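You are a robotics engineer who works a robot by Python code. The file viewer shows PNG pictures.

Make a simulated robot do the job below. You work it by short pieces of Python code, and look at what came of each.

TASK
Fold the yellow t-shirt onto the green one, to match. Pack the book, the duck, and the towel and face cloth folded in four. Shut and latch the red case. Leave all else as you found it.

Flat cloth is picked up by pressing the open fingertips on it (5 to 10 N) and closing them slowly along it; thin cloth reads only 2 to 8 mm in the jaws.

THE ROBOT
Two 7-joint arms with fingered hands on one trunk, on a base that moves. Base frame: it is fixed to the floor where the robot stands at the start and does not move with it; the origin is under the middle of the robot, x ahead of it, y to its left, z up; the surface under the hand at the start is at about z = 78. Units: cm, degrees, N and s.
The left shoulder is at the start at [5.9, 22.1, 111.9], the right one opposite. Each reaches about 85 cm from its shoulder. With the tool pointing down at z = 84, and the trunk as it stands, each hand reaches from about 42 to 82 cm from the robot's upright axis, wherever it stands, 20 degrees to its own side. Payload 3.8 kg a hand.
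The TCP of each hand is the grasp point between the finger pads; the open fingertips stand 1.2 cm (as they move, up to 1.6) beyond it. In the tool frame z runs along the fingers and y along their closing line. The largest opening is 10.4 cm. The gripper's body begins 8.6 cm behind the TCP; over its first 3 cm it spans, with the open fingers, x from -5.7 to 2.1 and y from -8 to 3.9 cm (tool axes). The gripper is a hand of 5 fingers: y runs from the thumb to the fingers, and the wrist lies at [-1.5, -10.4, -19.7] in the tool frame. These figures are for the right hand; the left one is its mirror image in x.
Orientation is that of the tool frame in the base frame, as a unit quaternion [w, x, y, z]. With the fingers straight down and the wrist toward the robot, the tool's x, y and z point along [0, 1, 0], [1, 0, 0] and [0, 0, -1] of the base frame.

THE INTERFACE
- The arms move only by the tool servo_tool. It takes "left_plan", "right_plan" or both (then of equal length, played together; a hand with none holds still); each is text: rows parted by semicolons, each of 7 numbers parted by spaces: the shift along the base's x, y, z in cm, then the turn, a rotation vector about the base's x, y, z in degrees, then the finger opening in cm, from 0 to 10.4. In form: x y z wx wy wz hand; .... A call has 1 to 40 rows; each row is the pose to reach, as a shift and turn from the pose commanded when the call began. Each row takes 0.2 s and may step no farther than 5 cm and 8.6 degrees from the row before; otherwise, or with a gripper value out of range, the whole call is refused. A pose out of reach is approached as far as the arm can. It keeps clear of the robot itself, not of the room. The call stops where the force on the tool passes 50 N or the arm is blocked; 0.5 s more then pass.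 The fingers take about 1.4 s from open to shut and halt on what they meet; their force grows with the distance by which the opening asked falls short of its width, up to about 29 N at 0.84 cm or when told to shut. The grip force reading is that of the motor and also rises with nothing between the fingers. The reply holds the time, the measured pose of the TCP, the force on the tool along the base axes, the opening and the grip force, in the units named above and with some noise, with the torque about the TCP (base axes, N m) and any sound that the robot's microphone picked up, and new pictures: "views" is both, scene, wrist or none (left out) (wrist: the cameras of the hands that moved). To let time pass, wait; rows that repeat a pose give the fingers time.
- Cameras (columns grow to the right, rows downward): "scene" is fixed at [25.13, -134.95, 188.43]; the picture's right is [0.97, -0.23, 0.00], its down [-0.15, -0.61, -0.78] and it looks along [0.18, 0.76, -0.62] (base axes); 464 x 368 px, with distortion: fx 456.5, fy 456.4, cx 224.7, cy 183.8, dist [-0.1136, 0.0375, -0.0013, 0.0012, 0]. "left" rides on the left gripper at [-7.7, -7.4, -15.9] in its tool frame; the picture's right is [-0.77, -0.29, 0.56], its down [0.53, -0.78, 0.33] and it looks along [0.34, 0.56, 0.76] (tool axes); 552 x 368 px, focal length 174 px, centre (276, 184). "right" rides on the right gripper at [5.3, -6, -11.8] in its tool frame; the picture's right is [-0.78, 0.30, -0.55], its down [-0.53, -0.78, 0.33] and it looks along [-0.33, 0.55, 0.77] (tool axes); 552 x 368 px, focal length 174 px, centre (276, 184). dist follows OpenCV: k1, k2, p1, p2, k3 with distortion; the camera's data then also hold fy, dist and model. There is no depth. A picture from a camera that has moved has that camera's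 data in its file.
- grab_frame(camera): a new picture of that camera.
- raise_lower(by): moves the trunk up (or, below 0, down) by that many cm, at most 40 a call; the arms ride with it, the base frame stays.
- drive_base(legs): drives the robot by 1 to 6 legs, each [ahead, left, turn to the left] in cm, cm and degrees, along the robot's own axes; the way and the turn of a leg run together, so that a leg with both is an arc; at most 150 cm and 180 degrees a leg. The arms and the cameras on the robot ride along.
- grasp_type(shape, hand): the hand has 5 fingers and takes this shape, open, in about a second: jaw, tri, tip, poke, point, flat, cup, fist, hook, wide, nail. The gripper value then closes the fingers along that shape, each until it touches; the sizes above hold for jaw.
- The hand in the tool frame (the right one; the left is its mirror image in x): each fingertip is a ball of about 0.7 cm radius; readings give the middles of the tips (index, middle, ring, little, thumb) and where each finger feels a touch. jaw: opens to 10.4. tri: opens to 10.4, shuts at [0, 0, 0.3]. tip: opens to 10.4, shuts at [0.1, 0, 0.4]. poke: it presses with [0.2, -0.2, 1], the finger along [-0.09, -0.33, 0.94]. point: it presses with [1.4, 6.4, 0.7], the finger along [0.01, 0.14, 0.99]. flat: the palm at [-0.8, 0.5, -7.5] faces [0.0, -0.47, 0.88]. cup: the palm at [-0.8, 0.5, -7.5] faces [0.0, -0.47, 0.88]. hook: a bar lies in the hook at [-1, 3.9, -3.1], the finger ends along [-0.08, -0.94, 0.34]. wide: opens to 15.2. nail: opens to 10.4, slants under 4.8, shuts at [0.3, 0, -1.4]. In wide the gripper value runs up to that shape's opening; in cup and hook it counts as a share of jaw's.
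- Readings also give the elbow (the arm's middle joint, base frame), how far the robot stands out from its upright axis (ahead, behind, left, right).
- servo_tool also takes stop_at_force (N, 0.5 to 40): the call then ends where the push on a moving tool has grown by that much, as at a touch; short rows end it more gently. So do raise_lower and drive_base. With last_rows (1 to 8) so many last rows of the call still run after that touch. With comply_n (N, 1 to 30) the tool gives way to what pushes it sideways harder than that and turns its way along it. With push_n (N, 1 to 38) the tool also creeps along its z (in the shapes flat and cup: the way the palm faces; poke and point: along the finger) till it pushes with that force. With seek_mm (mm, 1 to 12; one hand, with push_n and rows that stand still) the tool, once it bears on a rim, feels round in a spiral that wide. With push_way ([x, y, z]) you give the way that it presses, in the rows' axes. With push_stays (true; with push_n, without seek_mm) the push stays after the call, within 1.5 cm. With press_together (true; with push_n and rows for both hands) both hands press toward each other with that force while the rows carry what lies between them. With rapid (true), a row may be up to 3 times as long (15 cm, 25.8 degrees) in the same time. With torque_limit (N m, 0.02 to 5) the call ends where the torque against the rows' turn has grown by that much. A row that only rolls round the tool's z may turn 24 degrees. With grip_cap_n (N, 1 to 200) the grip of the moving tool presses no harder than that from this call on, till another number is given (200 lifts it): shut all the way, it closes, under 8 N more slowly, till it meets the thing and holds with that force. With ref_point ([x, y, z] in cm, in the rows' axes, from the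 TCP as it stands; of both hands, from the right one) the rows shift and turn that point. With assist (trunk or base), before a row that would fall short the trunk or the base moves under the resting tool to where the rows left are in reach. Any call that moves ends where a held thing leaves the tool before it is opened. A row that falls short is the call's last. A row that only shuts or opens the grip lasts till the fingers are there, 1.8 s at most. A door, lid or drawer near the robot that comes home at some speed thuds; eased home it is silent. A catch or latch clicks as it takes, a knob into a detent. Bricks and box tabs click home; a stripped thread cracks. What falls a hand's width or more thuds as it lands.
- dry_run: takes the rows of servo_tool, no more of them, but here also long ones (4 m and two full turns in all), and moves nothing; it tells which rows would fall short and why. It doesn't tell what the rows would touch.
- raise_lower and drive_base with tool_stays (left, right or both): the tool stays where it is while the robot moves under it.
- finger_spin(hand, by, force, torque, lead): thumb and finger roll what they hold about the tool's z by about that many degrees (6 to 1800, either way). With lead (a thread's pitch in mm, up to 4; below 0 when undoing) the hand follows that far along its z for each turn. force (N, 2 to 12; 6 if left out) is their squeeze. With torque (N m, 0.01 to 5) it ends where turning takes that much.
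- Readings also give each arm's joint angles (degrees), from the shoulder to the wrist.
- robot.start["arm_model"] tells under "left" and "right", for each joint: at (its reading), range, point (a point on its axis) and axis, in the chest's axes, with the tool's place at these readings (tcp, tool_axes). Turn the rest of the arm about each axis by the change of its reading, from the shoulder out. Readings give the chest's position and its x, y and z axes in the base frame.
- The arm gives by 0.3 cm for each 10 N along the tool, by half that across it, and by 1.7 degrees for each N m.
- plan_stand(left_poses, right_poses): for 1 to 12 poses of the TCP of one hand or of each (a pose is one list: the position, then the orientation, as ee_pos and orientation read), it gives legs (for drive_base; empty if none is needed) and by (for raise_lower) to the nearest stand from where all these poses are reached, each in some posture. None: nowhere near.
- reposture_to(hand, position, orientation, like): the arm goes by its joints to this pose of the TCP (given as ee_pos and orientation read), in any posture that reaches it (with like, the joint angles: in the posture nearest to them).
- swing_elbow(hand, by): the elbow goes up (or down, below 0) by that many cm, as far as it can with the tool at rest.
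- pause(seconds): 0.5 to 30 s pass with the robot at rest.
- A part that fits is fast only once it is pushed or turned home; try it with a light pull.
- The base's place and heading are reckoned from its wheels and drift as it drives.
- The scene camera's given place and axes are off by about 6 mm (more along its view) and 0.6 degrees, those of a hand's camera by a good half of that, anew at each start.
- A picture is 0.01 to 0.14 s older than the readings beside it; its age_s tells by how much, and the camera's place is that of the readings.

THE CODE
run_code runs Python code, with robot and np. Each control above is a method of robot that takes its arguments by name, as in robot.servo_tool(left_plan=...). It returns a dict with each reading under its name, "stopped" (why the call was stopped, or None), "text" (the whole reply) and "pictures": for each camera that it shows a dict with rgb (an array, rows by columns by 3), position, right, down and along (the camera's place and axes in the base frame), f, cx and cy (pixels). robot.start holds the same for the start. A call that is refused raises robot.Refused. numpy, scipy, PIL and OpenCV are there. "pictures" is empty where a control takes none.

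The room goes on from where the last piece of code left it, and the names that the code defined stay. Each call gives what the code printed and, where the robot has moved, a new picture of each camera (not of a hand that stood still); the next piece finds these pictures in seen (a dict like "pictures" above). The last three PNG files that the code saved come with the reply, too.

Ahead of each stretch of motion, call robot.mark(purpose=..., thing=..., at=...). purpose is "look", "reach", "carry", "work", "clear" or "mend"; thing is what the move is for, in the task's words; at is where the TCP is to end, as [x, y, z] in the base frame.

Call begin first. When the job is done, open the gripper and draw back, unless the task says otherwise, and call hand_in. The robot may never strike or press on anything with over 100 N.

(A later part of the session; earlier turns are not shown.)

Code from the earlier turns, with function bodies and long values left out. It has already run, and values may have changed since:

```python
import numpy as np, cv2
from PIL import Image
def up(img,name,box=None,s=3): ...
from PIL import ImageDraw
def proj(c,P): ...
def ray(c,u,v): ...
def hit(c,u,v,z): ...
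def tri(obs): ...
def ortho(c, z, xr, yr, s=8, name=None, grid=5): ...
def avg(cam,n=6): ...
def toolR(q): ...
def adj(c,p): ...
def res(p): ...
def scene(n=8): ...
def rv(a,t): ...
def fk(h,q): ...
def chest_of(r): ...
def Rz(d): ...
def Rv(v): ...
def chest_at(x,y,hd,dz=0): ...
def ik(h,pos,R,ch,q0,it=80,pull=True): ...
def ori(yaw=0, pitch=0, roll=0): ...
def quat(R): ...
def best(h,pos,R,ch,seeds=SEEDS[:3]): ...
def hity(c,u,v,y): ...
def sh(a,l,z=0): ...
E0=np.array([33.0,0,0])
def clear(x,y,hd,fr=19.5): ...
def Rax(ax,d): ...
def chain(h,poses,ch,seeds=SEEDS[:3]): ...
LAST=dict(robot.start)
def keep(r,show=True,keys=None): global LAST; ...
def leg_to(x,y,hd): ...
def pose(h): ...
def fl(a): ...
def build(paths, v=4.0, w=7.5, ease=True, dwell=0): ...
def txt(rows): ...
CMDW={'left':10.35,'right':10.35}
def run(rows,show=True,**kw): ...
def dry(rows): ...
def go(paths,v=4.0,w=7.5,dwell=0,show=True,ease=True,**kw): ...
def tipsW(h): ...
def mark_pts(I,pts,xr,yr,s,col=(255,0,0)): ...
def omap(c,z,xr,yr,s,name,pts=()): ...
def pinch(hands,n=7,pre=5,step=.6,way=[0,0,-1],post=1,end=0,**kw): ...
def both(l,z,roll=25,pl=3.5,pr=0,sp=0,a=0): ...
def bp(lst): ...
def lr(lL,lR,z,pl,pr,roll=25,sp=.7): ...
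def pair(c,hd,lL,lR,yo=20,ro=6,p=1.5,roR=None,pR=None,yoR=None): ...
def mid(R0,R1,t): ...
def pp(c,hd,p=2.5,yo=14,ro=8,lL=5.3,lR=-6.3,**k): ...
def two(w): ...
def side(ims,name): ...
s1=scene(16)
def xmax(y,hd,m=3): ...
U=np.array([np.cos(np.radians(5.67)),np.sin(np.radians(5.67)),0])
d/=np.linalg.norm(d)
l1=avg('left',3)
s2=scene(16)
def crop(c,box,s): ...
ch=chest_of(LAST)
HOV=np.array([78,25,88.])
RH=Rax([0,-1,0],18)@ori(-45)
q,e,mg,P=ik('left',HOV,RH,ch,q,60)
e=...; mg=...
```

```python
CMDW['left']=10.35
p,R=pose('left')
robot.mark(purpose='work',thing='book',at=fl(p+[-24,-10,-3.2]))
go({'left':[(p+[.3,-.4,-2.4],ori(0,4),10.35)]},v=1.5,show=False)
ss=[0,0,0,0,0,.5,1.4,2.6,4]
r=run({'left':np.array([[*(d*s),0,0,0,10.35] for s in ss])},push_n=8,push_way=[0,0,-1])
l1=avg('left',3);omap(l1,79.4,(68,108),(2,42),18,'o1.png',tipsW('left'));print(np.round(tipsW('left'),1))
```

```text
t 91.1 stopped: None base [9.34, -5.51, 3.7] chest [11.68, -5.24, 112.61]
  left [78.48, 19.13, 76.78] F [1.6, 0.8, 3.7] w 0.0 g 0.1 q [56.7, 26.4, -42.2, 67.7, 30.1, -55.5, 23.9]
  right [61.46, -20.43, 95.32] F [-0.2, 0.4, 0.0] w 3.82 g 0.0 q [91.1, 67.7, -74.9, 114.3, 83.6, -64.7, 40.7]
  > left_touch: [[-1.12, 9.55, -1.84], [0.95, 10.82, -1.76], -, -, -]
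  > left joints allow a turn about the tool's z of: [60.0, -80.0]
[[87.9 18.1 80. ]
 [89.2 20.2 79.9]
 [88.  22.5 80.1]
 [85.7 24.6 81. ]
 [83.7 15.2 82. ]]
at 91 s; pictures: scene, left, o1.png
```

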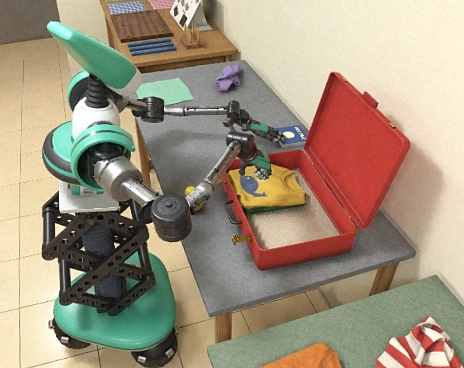

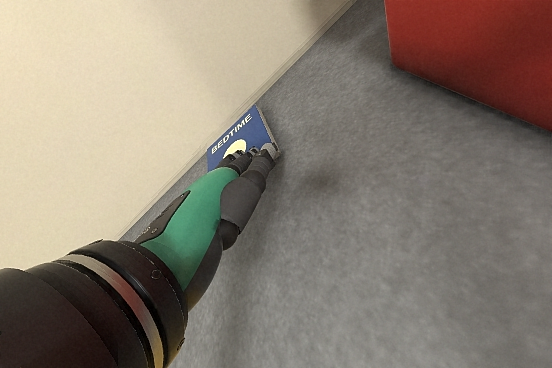

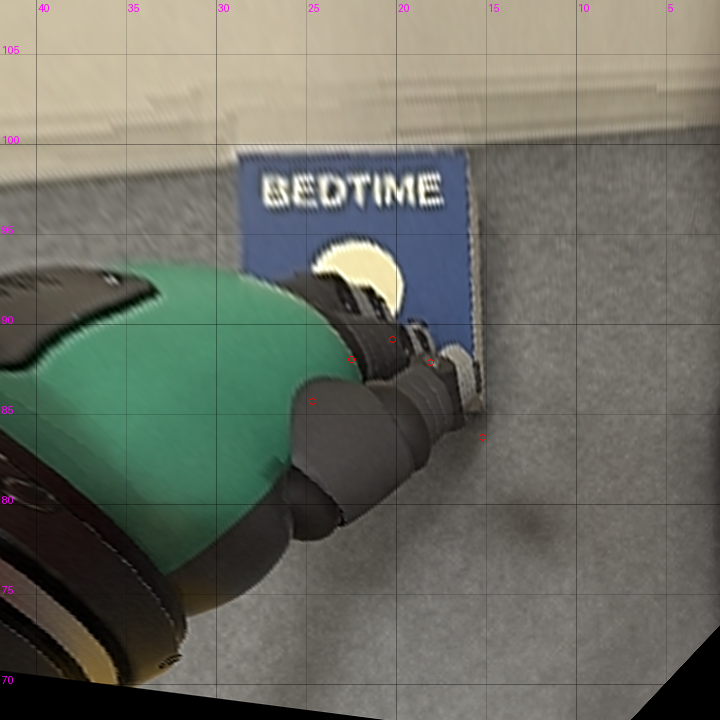

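```python
def clear(x,y,hd,fr=18.1,hw=14):
    cs=[np.array([x,y,0])+Rz(hd)@np.array([fr,s*hw,0]) for s in(1,-1)]
    return min((E0-c)@U for c in cs)
q=np.array(LAST['left_joint angles']);ch=chest_of(LAST)
HOV=np.array([82,23.5,87.]);RH=Rax([0,-1,0],22)@ori(-42)
q,e,mg,P=ik('left',HOV,RH,ch,q,60);print(np.round(q),e,mg)
for hd,y in ((-45,12),(-50,14),(-55,16)):
    x=xmax(y,hd,1.2);qq=q.copy();b0=np.array(LAST['robot x, y, heading']);print('stand',x,y,hd)
    for t in np.linspace(.25,1,4):
        b=b0+(np.array([x,y,hd])-b0)*t;qq,e,mg,P=ik('left',HOV,RH,chest_at(*b),qq,40);print('  ',np.round(b,1),'clear',round(clear(*b),1),np.round(qq),round(e,2),round(mg),np.round(P[3]))
    for f in (15,20,25):
        q2,e,mg,P=ik('left',[92.3,22.4,78.5],Rax([0,-1,0],f)@ori(-83),chest_at(x,y,hd),qq,60);print('   grasp',f,np.round(q2),round(e,2),round(mg),np.round(P[3]))
# project the assumed trunk corner into the scene picture
b=LAST['robot x, y, heading'];I=crop(s2,(30,150,230,330),6);D=ImageDraw.Draw(I)
for P in ([15.9,-13.1,70],[15.9,13.1,70],[15.9,-13.1,46]):
    u,v=(proj(s2,Rz(b[2])@np.array(P)+[b[0],b[1],0])+.5-[30,150])*6;D.ellipse([u-6,v-6,u+6,v+6],outline=(255,0,0),width=2)
I.save('a.png')
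```

```text
[ 65.  33. -38.  60.  75. -49. -49.] 1.681536498246504e-14 56.205479995721966
stand 8.0 12 -45
   [ 9.  -1.1 -8.5] clear 3.0 [ 53.  50. -32.  77.  72. -46. -35.] 0.0 67 [36. 39. 99.]
   [  8.7   3.2 -20.7] clear 1.5 [ 34.  70. -23.  90.  73. -37. -20.] 0.0 54 [ 38.  45. 103.]
   [  8.3   7.6 -32.8] clear 0.9 [ 14. 104. -31.  99.  69.  -9.  16.] 0.0 43 [ 43.  46. 117.]
   [  8.  12. -45.] clear 1.4 [ 52. 113. -72. 105.  44.  -8.  43.] 0.0 34 [ 44.  47. 119.]
   grasp 15 [-65. 124.   6.  27.  39.  59.  61.] 14.14 1 [ 57.  29. 113.]
   grasp 20 [-65. 121.   3.  39.  38.  51.  53.] 4.12 1 [ 56.  30. 113.]
   grasp 25 [-62. 118.   4.  47.  36.  43.  46.] 0.0 4 [ 56.  32. 113.]
stand 8.5 14 -50
   [ 9.1 -0.6 -9.7] clear 2.6 [ 51.  53. -31.  79.  72. -45. -33.] 0.0 65 [37. 40. 99.]
   [  8.9   4.2 -23.2] clear 0.9 [ 28.  76. -21.  93.  74. -32. -15.] 0.0 51 [ 39.  46. 105.]
   [  8.7   9.1 -36.6] clear 0.5 [ 32. 106. -50. 103.  57.  -9.  29.] 0.0 41 [ 43.  47. 118.]
   [  8.5  14.  -50. ] clear 1.2 [ 60. 118. -81. 109.  35.  -9.  52.] 0.0 29 [ 45.  47. 119.]
   grasp 15 [-65. 117.   2.  38.  33.  54.  59.] 2.25 1 [ 58.  30. 113.]
   grasp 20 [-57. 112.   3.  47.  27.  45.  54.] 0.0 9 [ 57.  32. 114.]
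   grasp 25 [-48. 107.   3.  55.  21.  37.  50.] 0.0 18 [ 56.  35. 114.]
stand 9.0 16 -55
   [  9.3  -0.1 -11. ] clear 2.3 [ 49.  55. -31.  81.  72. -44. -31.] 0.0 63 [37. 40. 99.]
   [  9.2   5.2 -25.6] clear 0.5 [ 21.  83. -20.  96.  75. -27.  -8.] 0.0 48 [ 40.  47. 108.]
   [  9.1  10.6 -40.3] clear 0.1 [ 46. 109. -64. 106.  48. -10.  38.] 0.0 38 [ 44.  47. 118.]
   [  9.  16. -55.] clear 1.2 [ 66. 124. -89. 112.  30. -11.  57.] 0.0 23 [ 45.  48. 120.]
   grasp 15 [-52. 106.   2.  46.  16.  48.  63.] 0.0 14 [ 58.  33. 113.]
   grasp 20 [  4.  88. -23.  54. -28.  42.  77.] 0.0 52 [ 56.  39. 110.]
   grasp 25 [ 13.  94. -42.  60.  -9.  33.  65.] 0.0 53 [ 56.  39. 112.]
at 91 s; pictures: a.png
```

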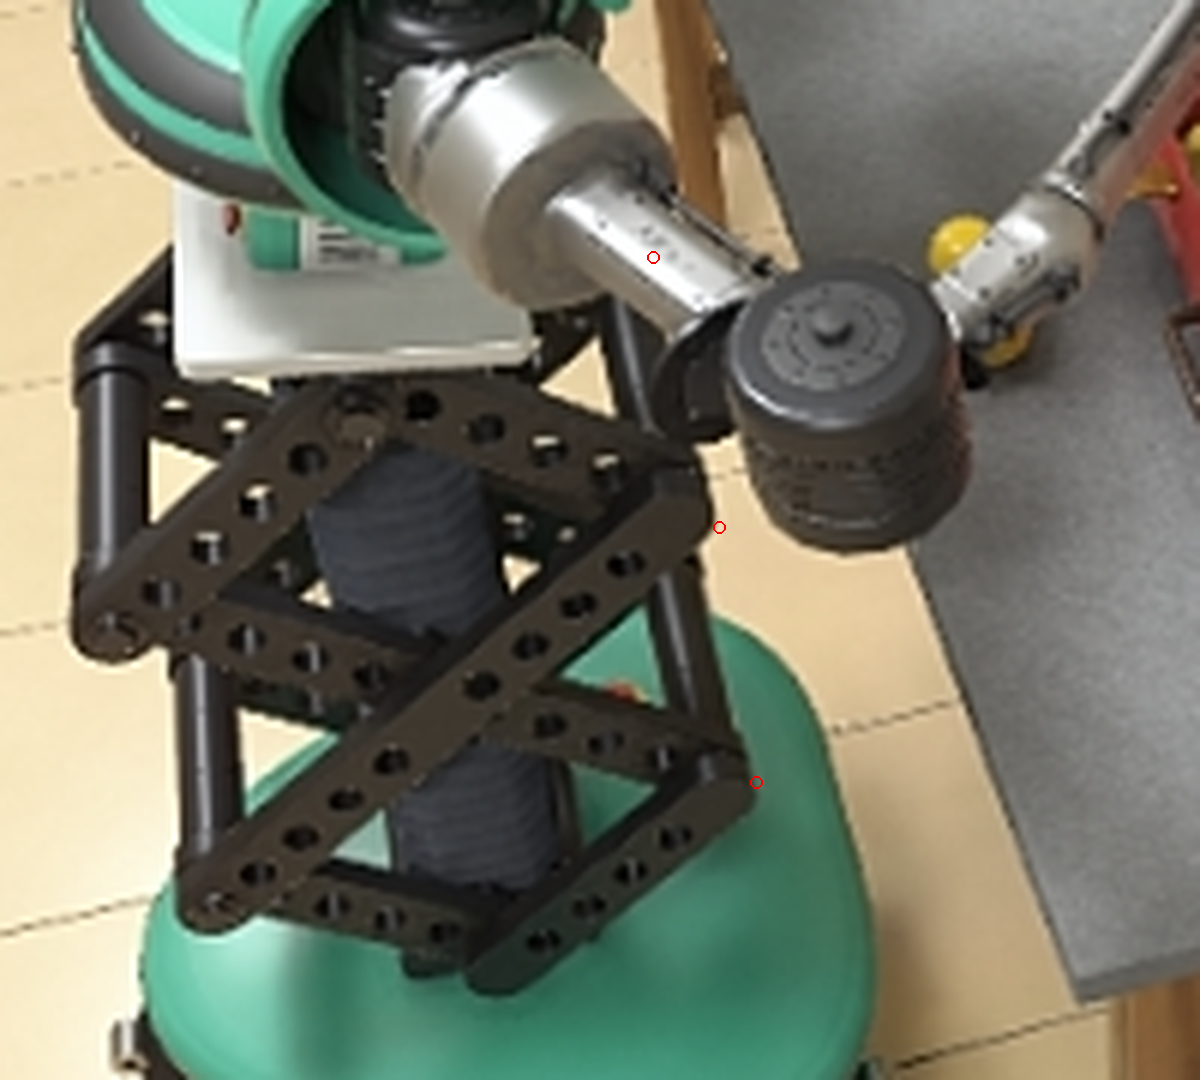

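```python
STB=np.array([9.0,13,-50])
for HOV,RH in [([78,24,88.],Rax([0,-1,0],8)@ori(-50)),([80,24,90.],Rax([0,-1,0],12)@ori(-50)),([79,24,90.],Rax([0,-1,0],15)@ori(-65))]:
    qq,e,mg,P=ik('left',HOV,RH,ch,np.array(LAST['left_joint angles']),60);print(np.round(qq),round(e,2),mg)
    for t in np.linspace(.1,1,10):
        b=b0+(STB-b0)*t;qq,e,mg,P=ik('left',HOV,RH,chest_at(*b),qq,15,pull=False)
        if round(t*10)%5==0:print('  ',np.round(b,1),'clear',round(clear(*b),1),np.round(qq),round(e,2),round(mg),np.round(P[3]))
    RG=Rax([0,-1,0],20)@ori(-83)
    for t in np.linspace(.1,1,10):
        qq,e,mg,P=ik('left',np.array(HOV)*(1-t)+t*np.array([92.3,22.4,78.5]),mid(RH,RG,t),chest_at(*STB),qq,15,pull=False)
    print('   grasp',np.round(qq),round(e,2),round(mg),np.round(P[3]))
```

```text
[ 73.  33. -42.  54.  80. -68. -51.] 0.0 47.29654403167335
   [  9.2   3.7 -23.2] clear 0.7 [ 36.  79. -27.  90.  94. -49. -29.] 0.0 54 [ 39.  46. 107.]
   [  9.  13. -50.] clear 0.8 [ 46. 125. -71. 107. 142. -16. -47.] 0.0 22 [ 44.  45. 124.]
   grasp [  64.   83.  -80.   49.  150.  -45. -103.] 0.0 14 [ 55.  37. 109.]
[ 75.  31. -40.  51.  79. -66. -54.] 0.0 48.869280984549555
   [  9.2   3.7 -23.2] clear 0.7 [ 38.  77. -25.  88.  91. -50. -30.] 0.0 56 [ 40.  45. 106.]
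   [  9.  13. -50.] clear 0.8 [ 46. 125. -69. 106. 140. -15. -47.] 0.0 22 [ 44.  45. 124.]
   grasp [  65.   83.  -81.   49.  150.  -45. -103.] 0.0 14 [ 55.  37. 109.]
[ 77.  31. -41.  46.  85. -72. -72.] 0.0 43.11728398218338
   [  9.2   3.7 -23.2] clear 0.7 [ 39.  77. -24.  86. 100. -54. -51.] 0.0 58 [ 40.  45. 106.]
   [  9.  13. -50.] clear 0.8 [ 48. 125. -71. 104. 157. -23. -77.] 0.0 7 [ 44.  45. 124.]
   grasp [  53.   83.  -66.   49.  146.  -46. -102.] 0.0 18 [ 55.  37. 108.]
at 91 s; pictures: none, as the robot has not moved
```

```python
HOV=np.array([80,24,89.]);RH=Rax([0,-1,0],12)@ori(-50)
robot.mark(purpose='mend',thing='book',at=fl(HOV))
p,R=pose('left')
go({'left':[(p+[0,.5,5],R,10.35),(HOV,RH,10.35)]},v=3,show=False)
keep(robot.grasp_type(shape='wide',hand='left'),False);print(LAST['left_fingertips'],LAST['left_width'])
robot.mark(purpose='reach',thing='book',at=fl(HOV))
r=keep(robot.drive_base(legs=[leg_to(8.7,13,-50)],tool_stays='left'))
l1=avg('left',3);omap(l1,79.4,(68,108),(2,42),18,'o1.png',tipsW('left'));print(LAST['left_fingertips'],LAST['left_elbow'])
```

```text
[[-0.57, 8.43, -1.49], [1.13, 8.68, -1.32], [2.76, 8.7, -1.78], [4.71, 7.72, -3.68], [-1.23, -7.44, -0.84]] 12.7
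t 99.3 stopped: None base [7.34, 4.56, -24.5] chest [9.1, 3.8, 112.61]
  left [79.54, 25.53, 88.74] F [0.2, 0.6, -0.2] w 15.18 g 0.1 q [32.8, 72.8, -15.9, 85.0, 86.3, -53.2, -31.3]
  right [45.97, -32.93, 95.27] F [-0.5, 0.3, 0.1] w 3.82 g 0.1 q [91.1, 67.8, -74.9, 114.3, 83.6, -64.7, 40.7]
  > cut short: leg 1
[[-0.61, 8.26, -1.38], [1.04, 8.39, -1.25], [2.8, 8.37, -1.69], [4.63, 7.76, -3.81], [0.03, -8.39, -1.47]] [39.01, 45.0, 104.41]
at 99 s; pictures: scene, right, left, o1.png
```

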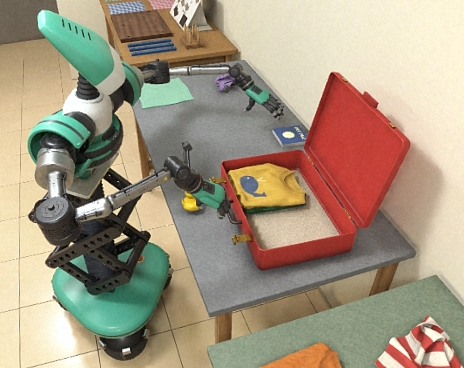

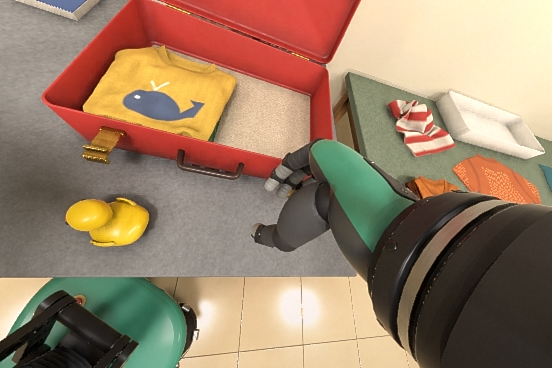

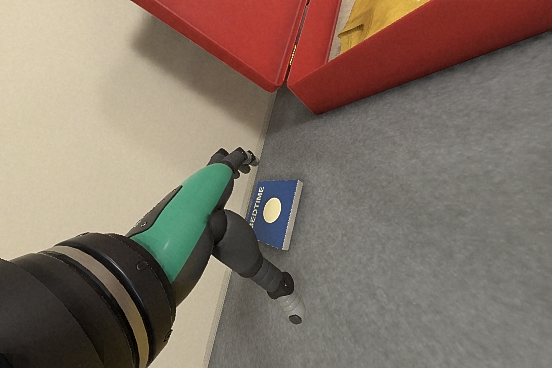

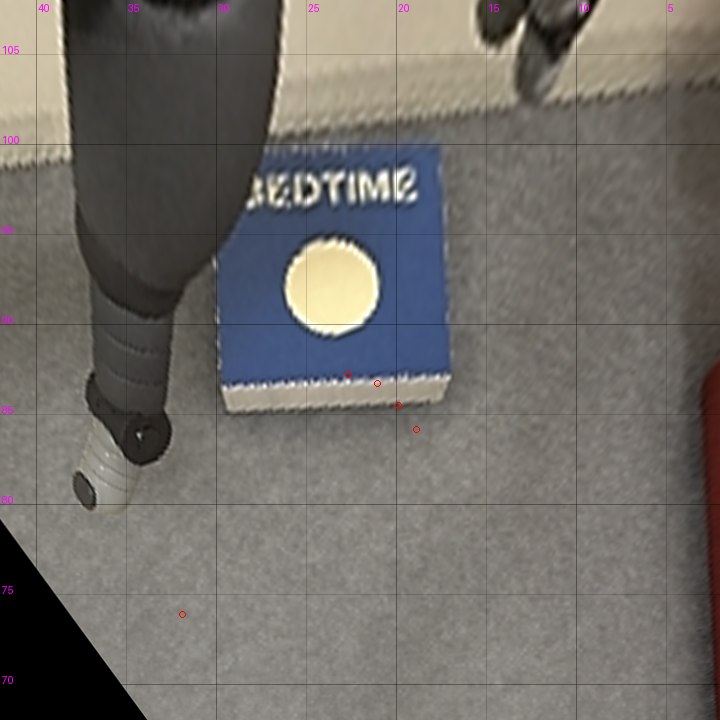

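```python
print(r['text'][:600],r['stopped'])
r1=avg('right',3);s1=scene()
up(r1['rgb'],'a.png',(0,250,220,368),6);up(s1['rgb'],'b.png',(30,150,230,368),5)
print([np.round(hit(r1,u,276.5,78),1) for u in (0,100,200,350)])
```

```text
time_s: 99.3
left_ee_pos: [79.54, 25.53, 88.74]
left_orientation: [0.027, 0.931, 0.35, 0.096]
left_force: [0.2, 0.6, -0.2]
left_torque: [-0.09, 0.01, -0.06]
left_width: 15.18
left_grasp_force: 0.1
left_shape: wide
left_fingertips: [[-0.61, 8.26, -1.38], [1.04, 8.39, -1.25], [2.8, 8.37, -1.69], [4.63, 7.76, -3.81], [0.03, -8.39, -1.47]]
left_joint angles: [32.8, 72.8, -15.9, 85.0, 86.3, -53.2, -31.3]
left_elbow: [39.01, 45.0, 104.41]
right_ee_pos: [45.97, -32.93, 95.27]
right_orientation: [-0.132, 0.772, 0.617, 0.071]
right_force: [-0.5, 0.3, 0.1]
right_torque: [-0.03, -0.05, -0.03]
right_width None
[array([33.8, -1.3, 78. ]), array([ 35.1, -12.3,  78. ]), array([ 36.8, -26.3,  78. ]), array([ 40.4, -56. ,  78. ])]
at 99 s; pictures: a.png, b.png
```

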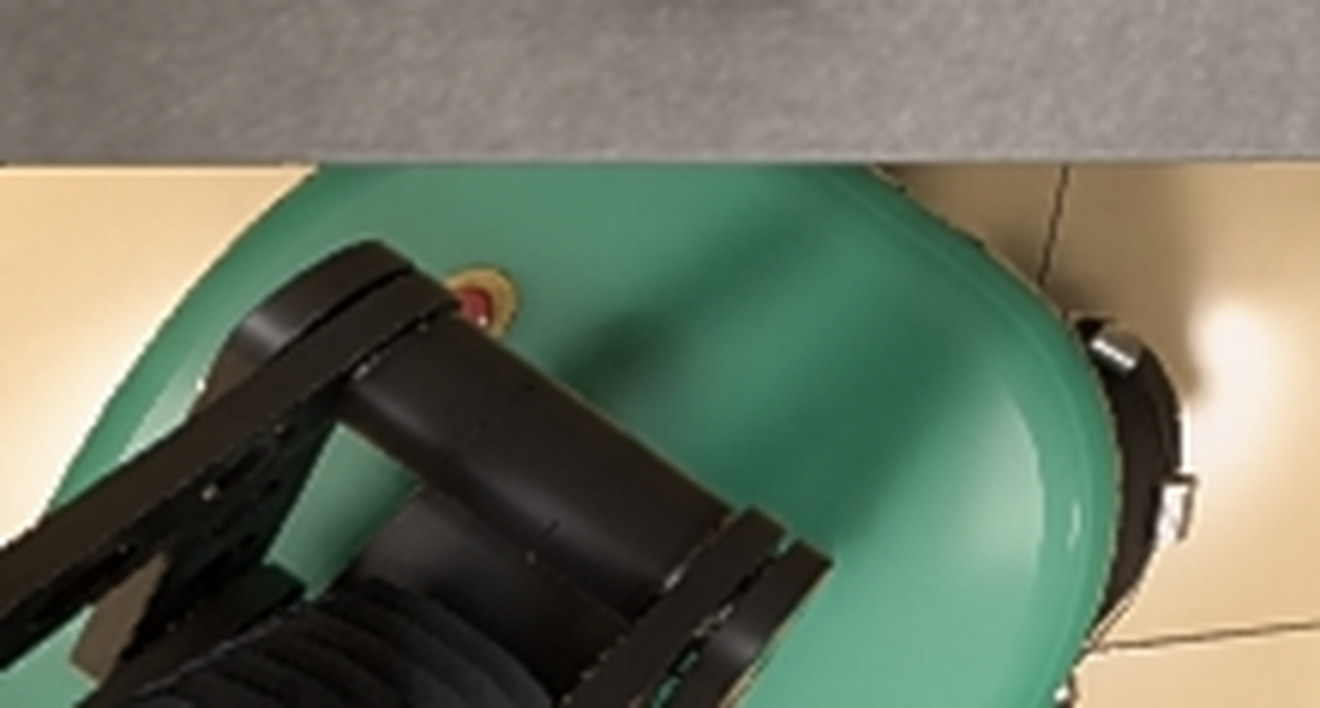

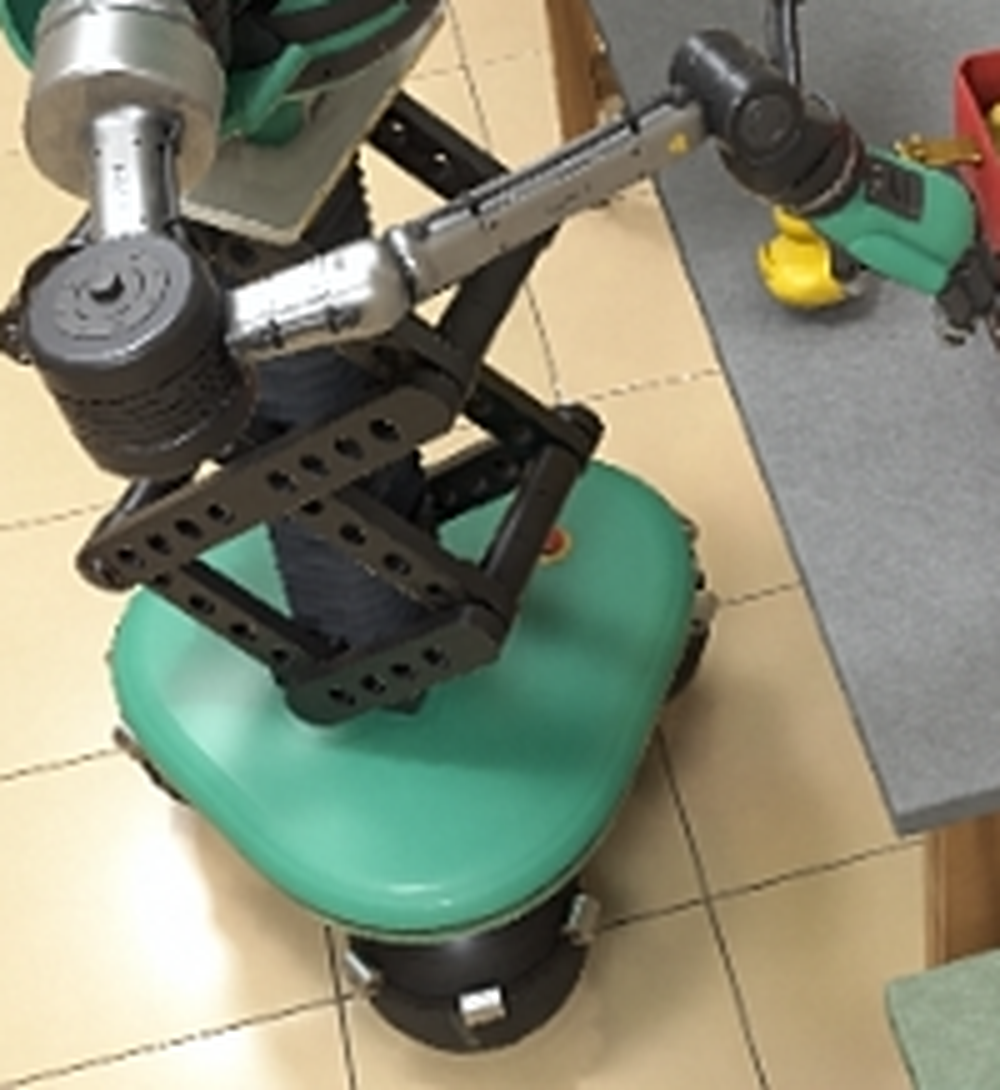

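```python
b=np.array(LAST['robot x, y, heading'])
for z in (68,71,74):
    P=hit(r1,62.5,290,z);Q=hit(r1,138,343.5,z);print(z,np.round(Rz(-b[2])@(P-[b[0],b[1],0]),1),np.round(Rz(-b[2])@(Q-[b[0],b[1],0]),1),'gap',round((np.array([33.65,0,0])-P)@U,1))
print(clear(*b))
for STB in ([10.5,10,-36],[11,11,-40]):
    print(STB,clear(*STB,16.5,13.5))
    for f in (15,20):
        qq=np.array(LAST['left_joint angles']);RG=Rax([0,-1,0],f)@ori(-83)
        qq,e,mg,P=ik('left',[92.3,23.6,78.5],RG,chest_at(*STB),qq,60,pull=False);print(f,np.round(qq),round(e,2),round(mg))
```

```text
68 [24.7  2.8 68. ] [ 24.8 -13.9  68. ] gap 3.0
71 [25.9  1.5 71. ] [ 26.  -14.1  71. ] gap 2.5
74 [27.2  0.3 74. ] [ 27.3 -14.2  74. ] gap 2.1
2.3998528654975466
[10.5, 10, -36] 0.10132369644290103
15 [ 62.  51. -24.  28.  88. -70. -96.] 0.0 26
20 [ 51.  55. -20.  41.  92. -64. -94.] 0.0 39
[11, 11, -40] -0.381369914410999
15 [ 48.  59. -18.  40.  95. -67. -91.] 0.0 38
20 [ 38.  62. -15.  49.  98. -60. -90.] 0.0 47
at 99 s; pictures: none, as the robot has not moved
```

```python
def clear(x,y,hd,fr=16.5,hw=12.8):
    cs=[np.array([x,y,0])+Rz(hd)@np.array([fr,s*hw,0]) for s in(1,-1)]
    return min((E0-c)@U for c in cs)
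print(clear(10,12,-39))
robot.mark(purpose='reach',thing='book',at=[86,14,88.7])
r=keep(robot.drive_base(legs=[leg_to(10,12,-39)]))
l1=avg('left',3);omap(l1,79.4,(68,108),(2,42),18,'o1.png',tipsW('left'))
```

```text
0.9689325984823448
t 101.0 stopped: None base [9.95, 12.43, -38.5] chest [11.55, 11.09, 112.61]
  left [85.14, 15.03, 88.7] F [0.6, 0.7, -0.1] w 15.18 g 0.1 q [32.8, 72.8, -15.9, 84.9, 86.3, -53.2, -31.3]
  right [38.39, -33.51, 95.36] F [0.2, 0.6, 0.2] w 3.82 g 0.0 q [91.1, 67.8, -74.9, 114.3, 83.6, -64.7, 40.7]
at 101 s; pictures: scene, right, left, o1.png
```

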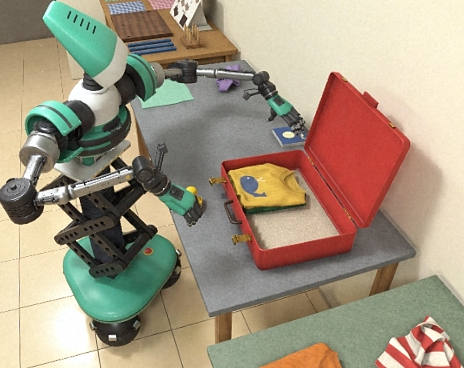

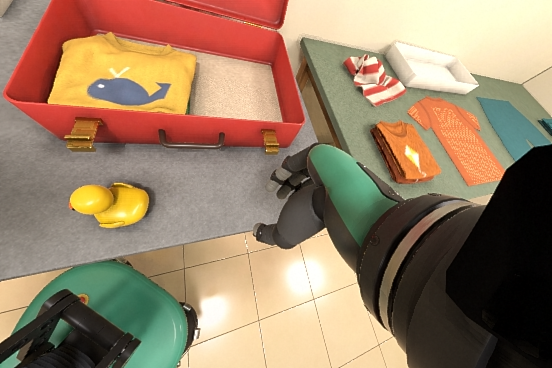

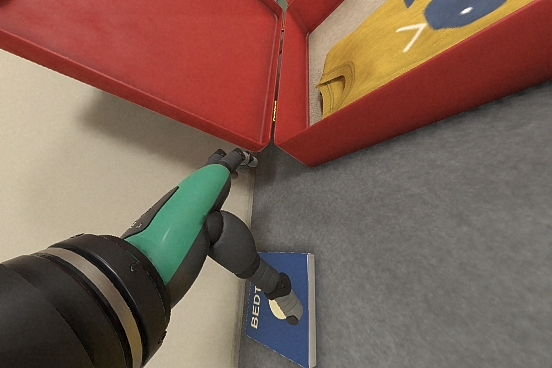

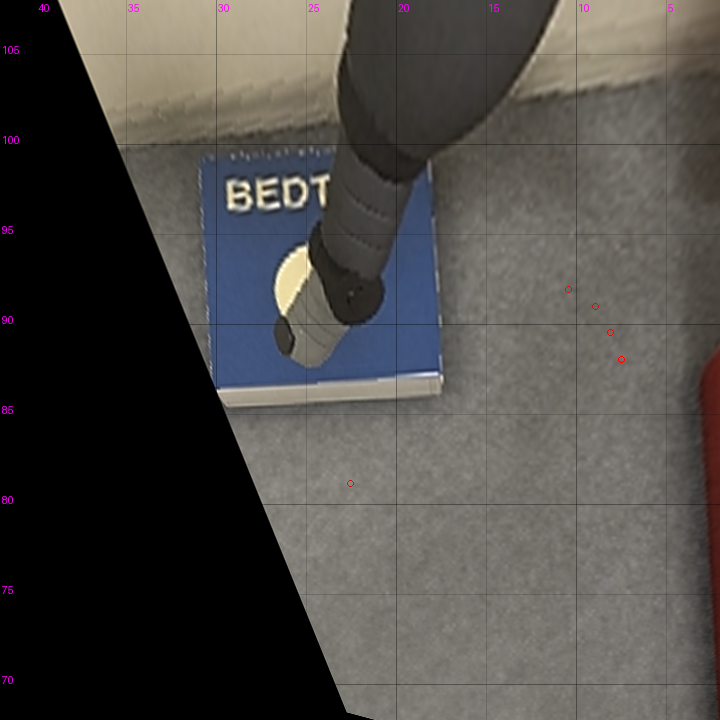

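```python
CMDW['left']=15.2
RG=Rax([0,-1,0],18)@ori(-85.5,1)
rows=build({'left':[([89.5,21.5,86.5],mid(pose('left')[1],RG,.6),15.2),([92.2,24.1,81.5],RG,15.2)]},v=3);dry(rows)
robot.mark(purpose='reach',thing='book',at=[92.3,24.1,78.2])
r=run(rows)
l1=avg('left',3);omap(l1,79.25,(76,106),(8,40),24,'o1.png',tipsW('left'));print(np.round(tipsW('left'),2))
```

```text
dry 6 rows: every row is in reach
left fingertips at the last pose, as now bent (base frame): [[91.8, 15.8, 83.0], [93.4, 15.8, 83.5], [94.9, 15.9, 84.4], [95.9, 16.7, 86.9], [91.1, 32.5, 82.6]]
t 102.7 stopped: None base [9.93, 12.4, -38.5] chest [11.51, 10.97, 112.58]
  left [92.12, 24.03, 81.56] F [0.6, 0.8, 0.2] w 15.18 g 0.1 q [54.2, 57.2, -18.5, 40.1, 90.5, -69.7, -92.6]
  right [38.37, -33.6, 95.32] F [-0.2, 0.2, 0.0] w 3.82 g 0.0 q [91.1, 67.8, -74.9, 114.3, 83.6, -64.7, 40.7]
  > left joints allow a turn about the tool's z of: [10.0, -40.0]
[[91.65 15.77 83.02]
 [93.26 15.76 83.41]
 [94.79 15.92 84.37]
 [95.84 16.71 86.92]
 [91.15 32.43 82.63]]
at 103 s; pictures: scene, left, o1.png
```

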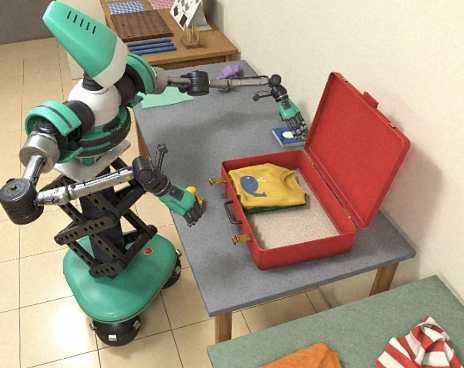

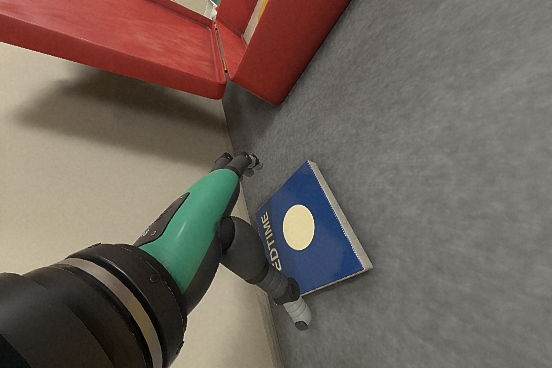

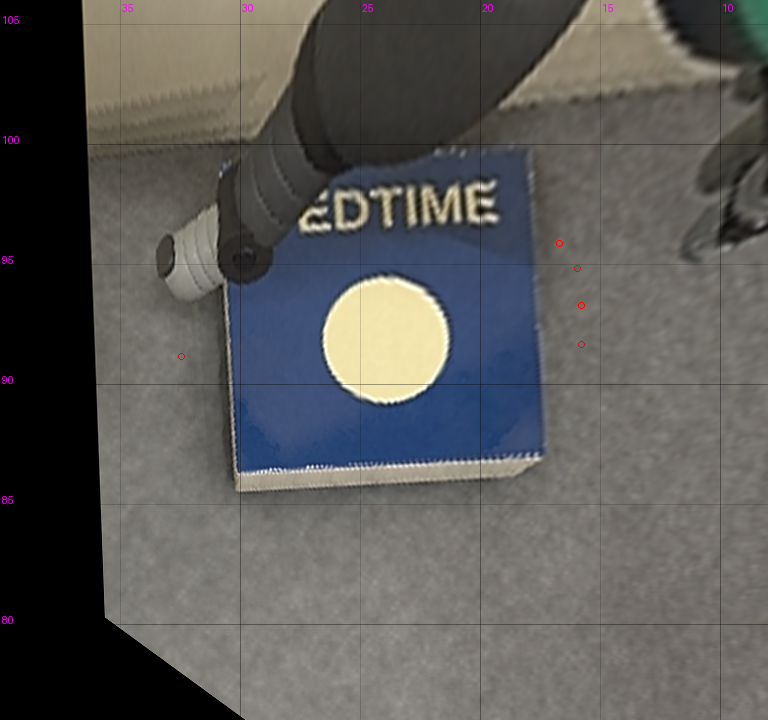

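```python
def toolpt(h,c,u,v,x=0):
    p,R=pose(h);d=R.T@ray(c,u,v);o=R.T@(np.array(c['position'])-p);return o+d*(x-o[0])/d[0]
up(l1['rgb'],'a.png',(190,130,350,340),5)
s1=scene(12);up(s1['rgb'],'b.png',(255,80,320,155),12)
```

```text
at 103 s; pictures: a.png, b.png
```

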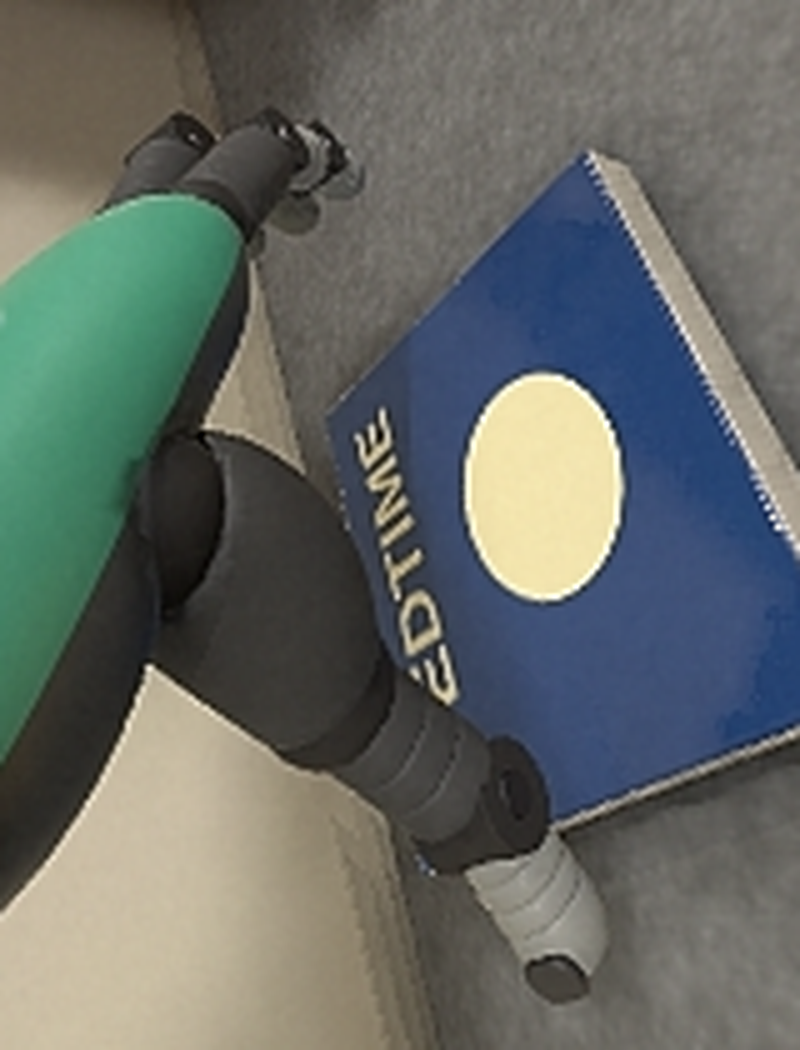

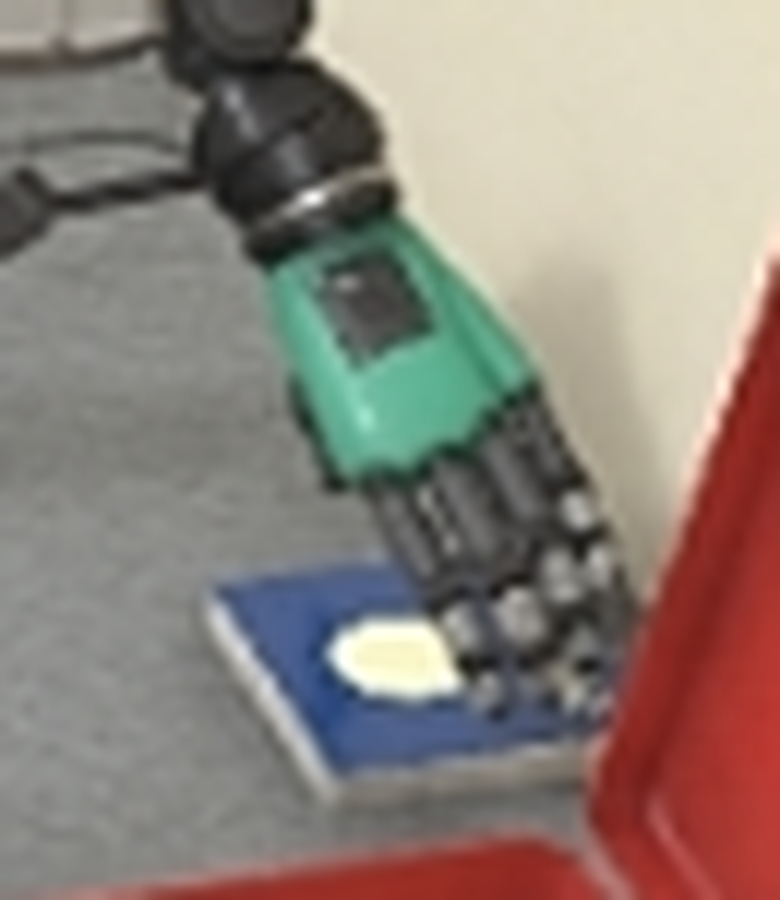

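```python
print(toolpt('left',l1,286,292),toolpt('left',l1,301.6,319),toolpt('left',l1,270,270))
RG=Rax([0,-1,0],18)@ori(-86,-.3)
go({'left':[([93.0,24.0,78.15],RG,14.8)]},v=1.5,show=False);print(np.round(tipsW('left'),2),LAST['left_force'])
r=run({'left':np.array([[0,0,0,0,0,0,w] for w in (14.0,13.3,12.6,11.8,11.5)])})
print(np.round(tipsW('left'),2));l1=avg('left',3);up(l1['rgb'],'a.png',(190,130,390,340),5)
```

```text
[ 0.         -6.15447292 -2.75320529] [ 0.         -8.15853949 -1.66291814] [ 0.         -4.43872857 -4.12842239]
[[92.61 16.15 79.38]
 [94.36 16.1  79.79]
 [95.76 16.08 80.75]
 [96.79 16.69 83.4 ]
 [92.07 32.12 79.42]] [0.5, 1.4, 2.5]
t 129.1 stopped: None base [9.94, 12.4, -38.5] chest [11.47, 11.0, 112.59]
  left [92.99, 24.1, 78.22] F [-0.3, 3.1, 2.8] w 14.42 g 5.2 q [60.6, 52.0, -20.7, 27.9, 87.0, -68.0, -99.7]
  right [38.36, -33.59, 95.35] F [-0.1, 0.4, 0.2] w 3.82 g 0.1 q [91.1, 67.8, -74.9, 114.3, 83.6, -64.7, 40.7]
  > left_mean force: [-0.19, 3.04, 2.8]
  > left_touch: [-, -, -, -, [0.06, -6.81, -1.37]]
  > right_mean force: [-0.06, 0.23, 0.16]
  > left joints allow a turn about the tool's z of: [0.0, -40.0]
[[92.66 16.35 79.06]
 [94.28 16.4  79.45]
 [95.86 16.76 80.08]
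 [96.69 17.29 82.5 ]
 [92.19 32.09 79.37]]
at 129 s; pictures: scene, left, a.png
```

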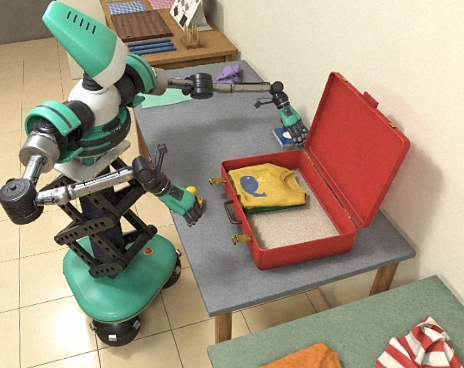

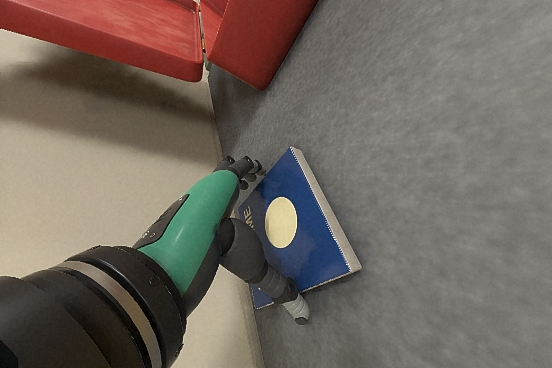

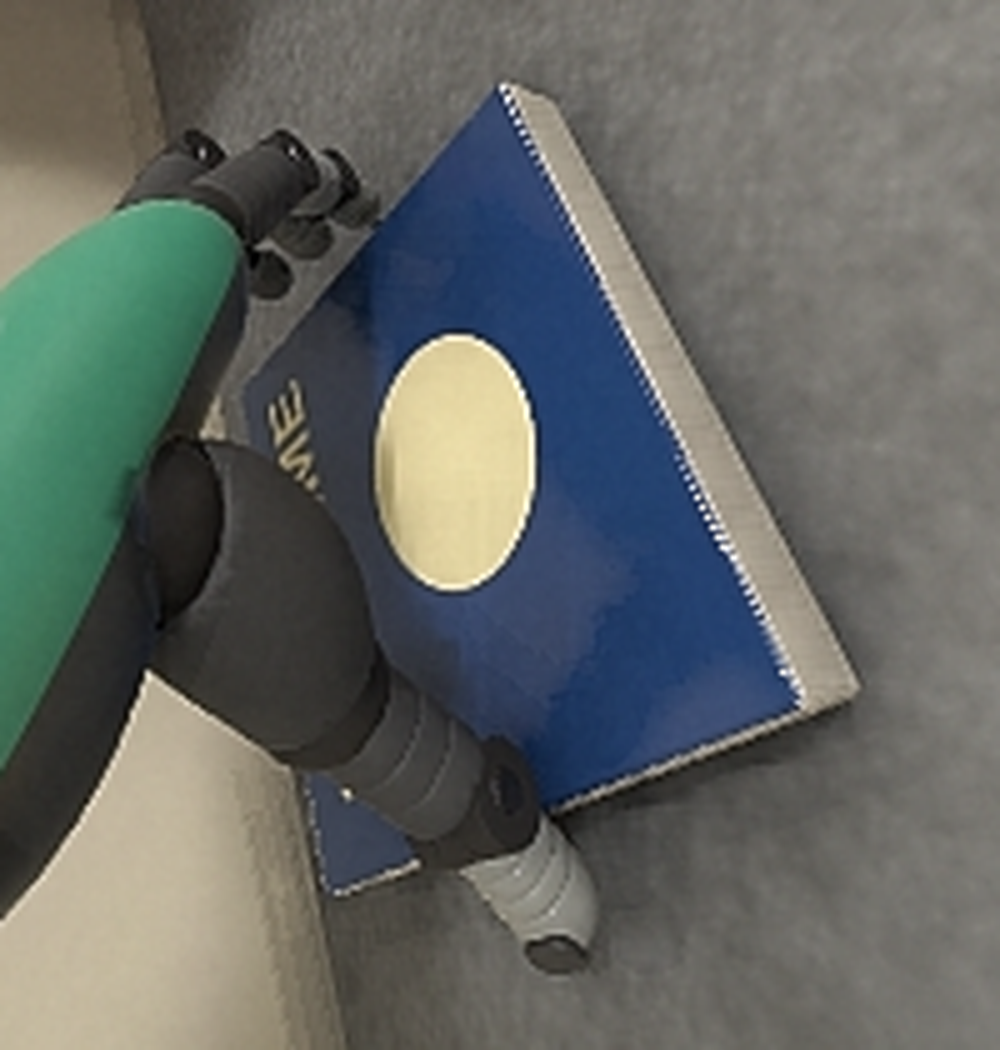

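```python
RK=ori(3.6,-4)
p,R=pose('left')
rows=build({'left':[(p+[-.5,0,3],R,15.2),([90,23.7,84],mid(R,RK,.5),15.2),([92.3,23.4,81.5],RK,15.2)]},v=2.5);dry(rows)
dry(build({'left':[(p+[-.5,0,3],R,15.2),([90,23.7,84],mid(R,RK,.5),15.2),([92.3,23.4,81.5],RK,15.2),([92.6,23.4,78],RK,15.2),([69,22,78],RK,15.2)]},v=4.5,w=8))
```

```text
dry 16 rows: every row is in reach
left fingertips at the last pose, as now bent (base frame): [[100.1, 23.2, 81.9], [100.1, 24.9, 81.8], [99.7, 26.5, 81.8], [99.4, 28.2, 83.9], [84.5, 22.9, 83.1]]
dry 33 rows: every row is in reach
left fingertips at the last pose, as now bent (base frame): [[76.8, 21.8, 78.4], [76.8, 23.5, 78.3], [76.4, 25.1, 78.3], [76.1, 26.8, 80.4], [61.2, 21.5, 79.6]]
at 131 s; pictures: scene
```

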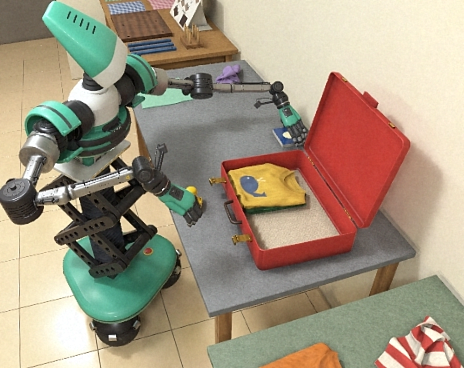

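```python
robot.mark(purpose='mend',thing='book',at=[92.3,23.4,81.5])
r=run(rows)
l1=avg('left',3);omap(l1,79.25,(76,108),(8,40),24,'o1.png',tipsW('left'));print(np.round(tipsW('left'),2))
s1=scene(12);up(s1['rgb'],'b.png',(255,80,320,155),10)
```

```text
t 135.6 stopped: None base [9.94, 12.4, -38.5] chest [11.53, 10.96, 112.53]
  left [92.41, 23.38, 81.37] F [-0.6, -0.6, -0.3] w 15.11 g 0.1 q [48.6, 59.2, -25.6, 63.7, 43.0, -65.9, 35.0]
  right [38.37, -33.62, 95.31] F [-0.1, 0.4, 0.3] w 3.82 g 0.1 q [91.2, 67.8, -74.8, 114.4, 83.6, -64.8, 40.7]
  > left joints allow a turn about the tool's z of: [60.0, -60.0]
[[100.71  23.29  82.19]
 [100.69  24.98  82.14]
 [100.57  26.74  82.54]
 [100.15  28.48  84.6 ]
 [ 84.22  22.92  83.4 ]]
at 136 s; pictures: scene, left, o1.png, b.png
```

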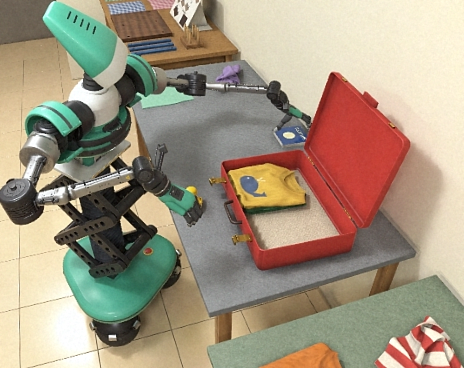

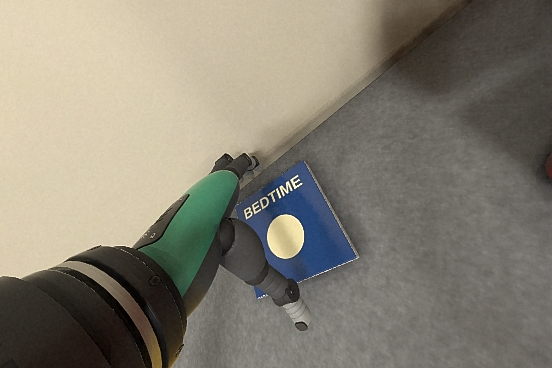

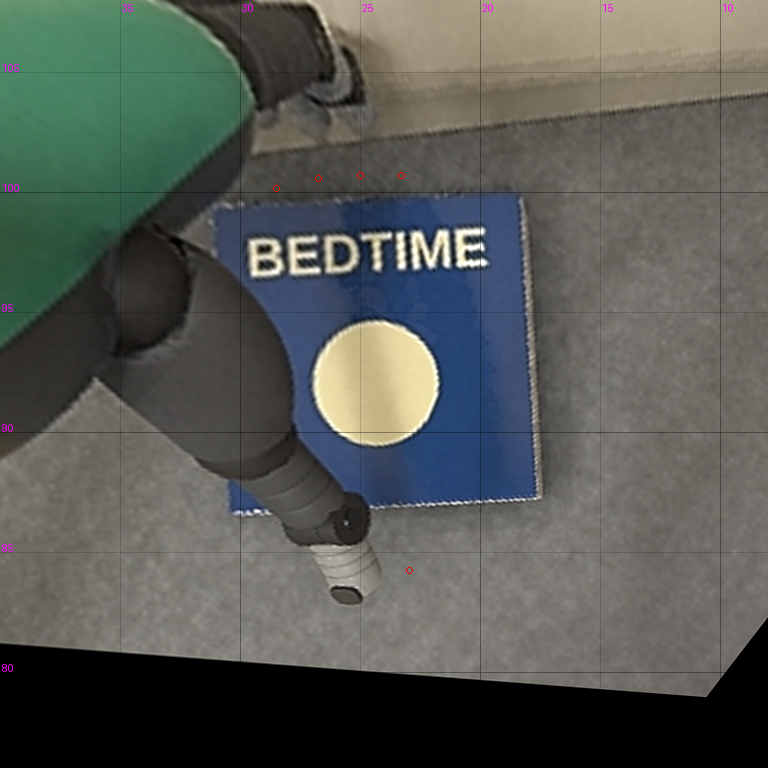

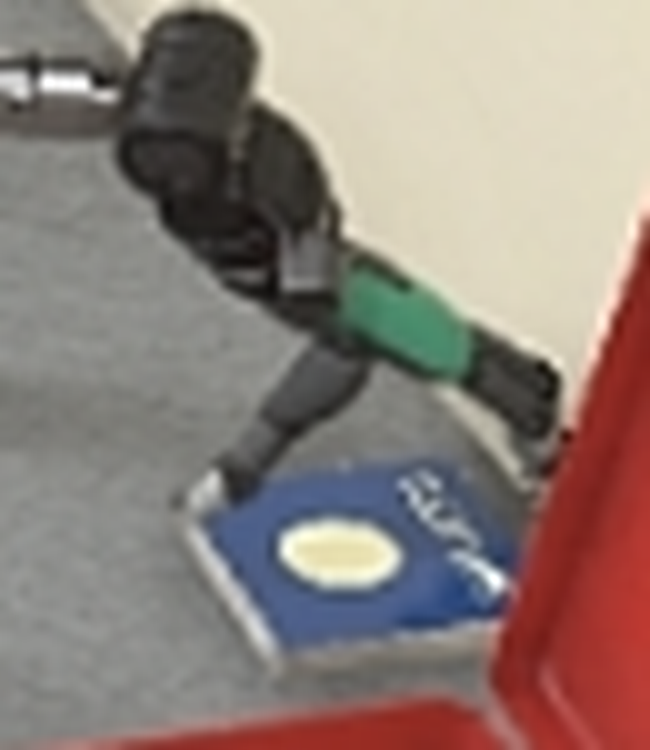

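```python
robot.mark(purpose='work',thing='book',at=[68.5,22,78])
r=go({'left':[([92.75,23.4,78.05],RK,15.2)]},v=1.2,stop_at_force=5);print(np.round(tipsW('left'),2))
if not r['stopped']:
    p,R=pose('left')
    r=go({'left':[([91,23.3,78.05],RK,15.2),([68.5,21.9,78.05],RK,15.2)]},v=[.8,2.2])
l1=avg('left',3);omap(l1,79.25,(55,90),(5,40),22,'o1.png',tipsW('left'))
```

```text
t 137.4 stopped: None base [9.94, 12.4, -38.5] chest [11.54, 10.96, 112.53]
  left [92.75, 23.36, 78.09] F [0.0, 0.0, 0.1] w 15.11 g 0.1 q [47.9, 56.5, -26.2, 59.4, 41.7, -61.7, 34.2]
  right [38.37, -33.62, 95.32] F [-0.2, 0.1, 0.1] w 3.82 g 0.1 q [91.2, 67.8, -74.8, 114.4, 83.6, -64.8, 40.7]
  > left joints allow a turn about the tool's z of: [50.0, -60.0]
[[101.05  23.27  78.91]
 [101.03  24.96  78.86]
 [100.91  26.72  79.26]
 [100.49  28.46  81.32]
 [ 84.56  22.9   80.12]]
t 140.7 stopped: None base [9.94, 12.4, -38.5] chest [11.5, 10.98, 112.63]
  left [68.49, 21.93, 78.06] F [0.3, -0.1, 0.2] w 15.16 g 0.0 q [9.1, 105.9, -33.4, 125.3, 41.3, -52.0, 101.5]
  right [38.37, -33.61, 95.31] F [-0.3, 0.3, 0.1] w 3.82 g 0.0 q [91.1, 67.7, -74.9, 114.3, 83.6, -64.7, 40.7]
  > left joints allow a turn about the tool's z of: [360.0, -110.0]
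at 141 s; pictures: scene, left, o1.png
```

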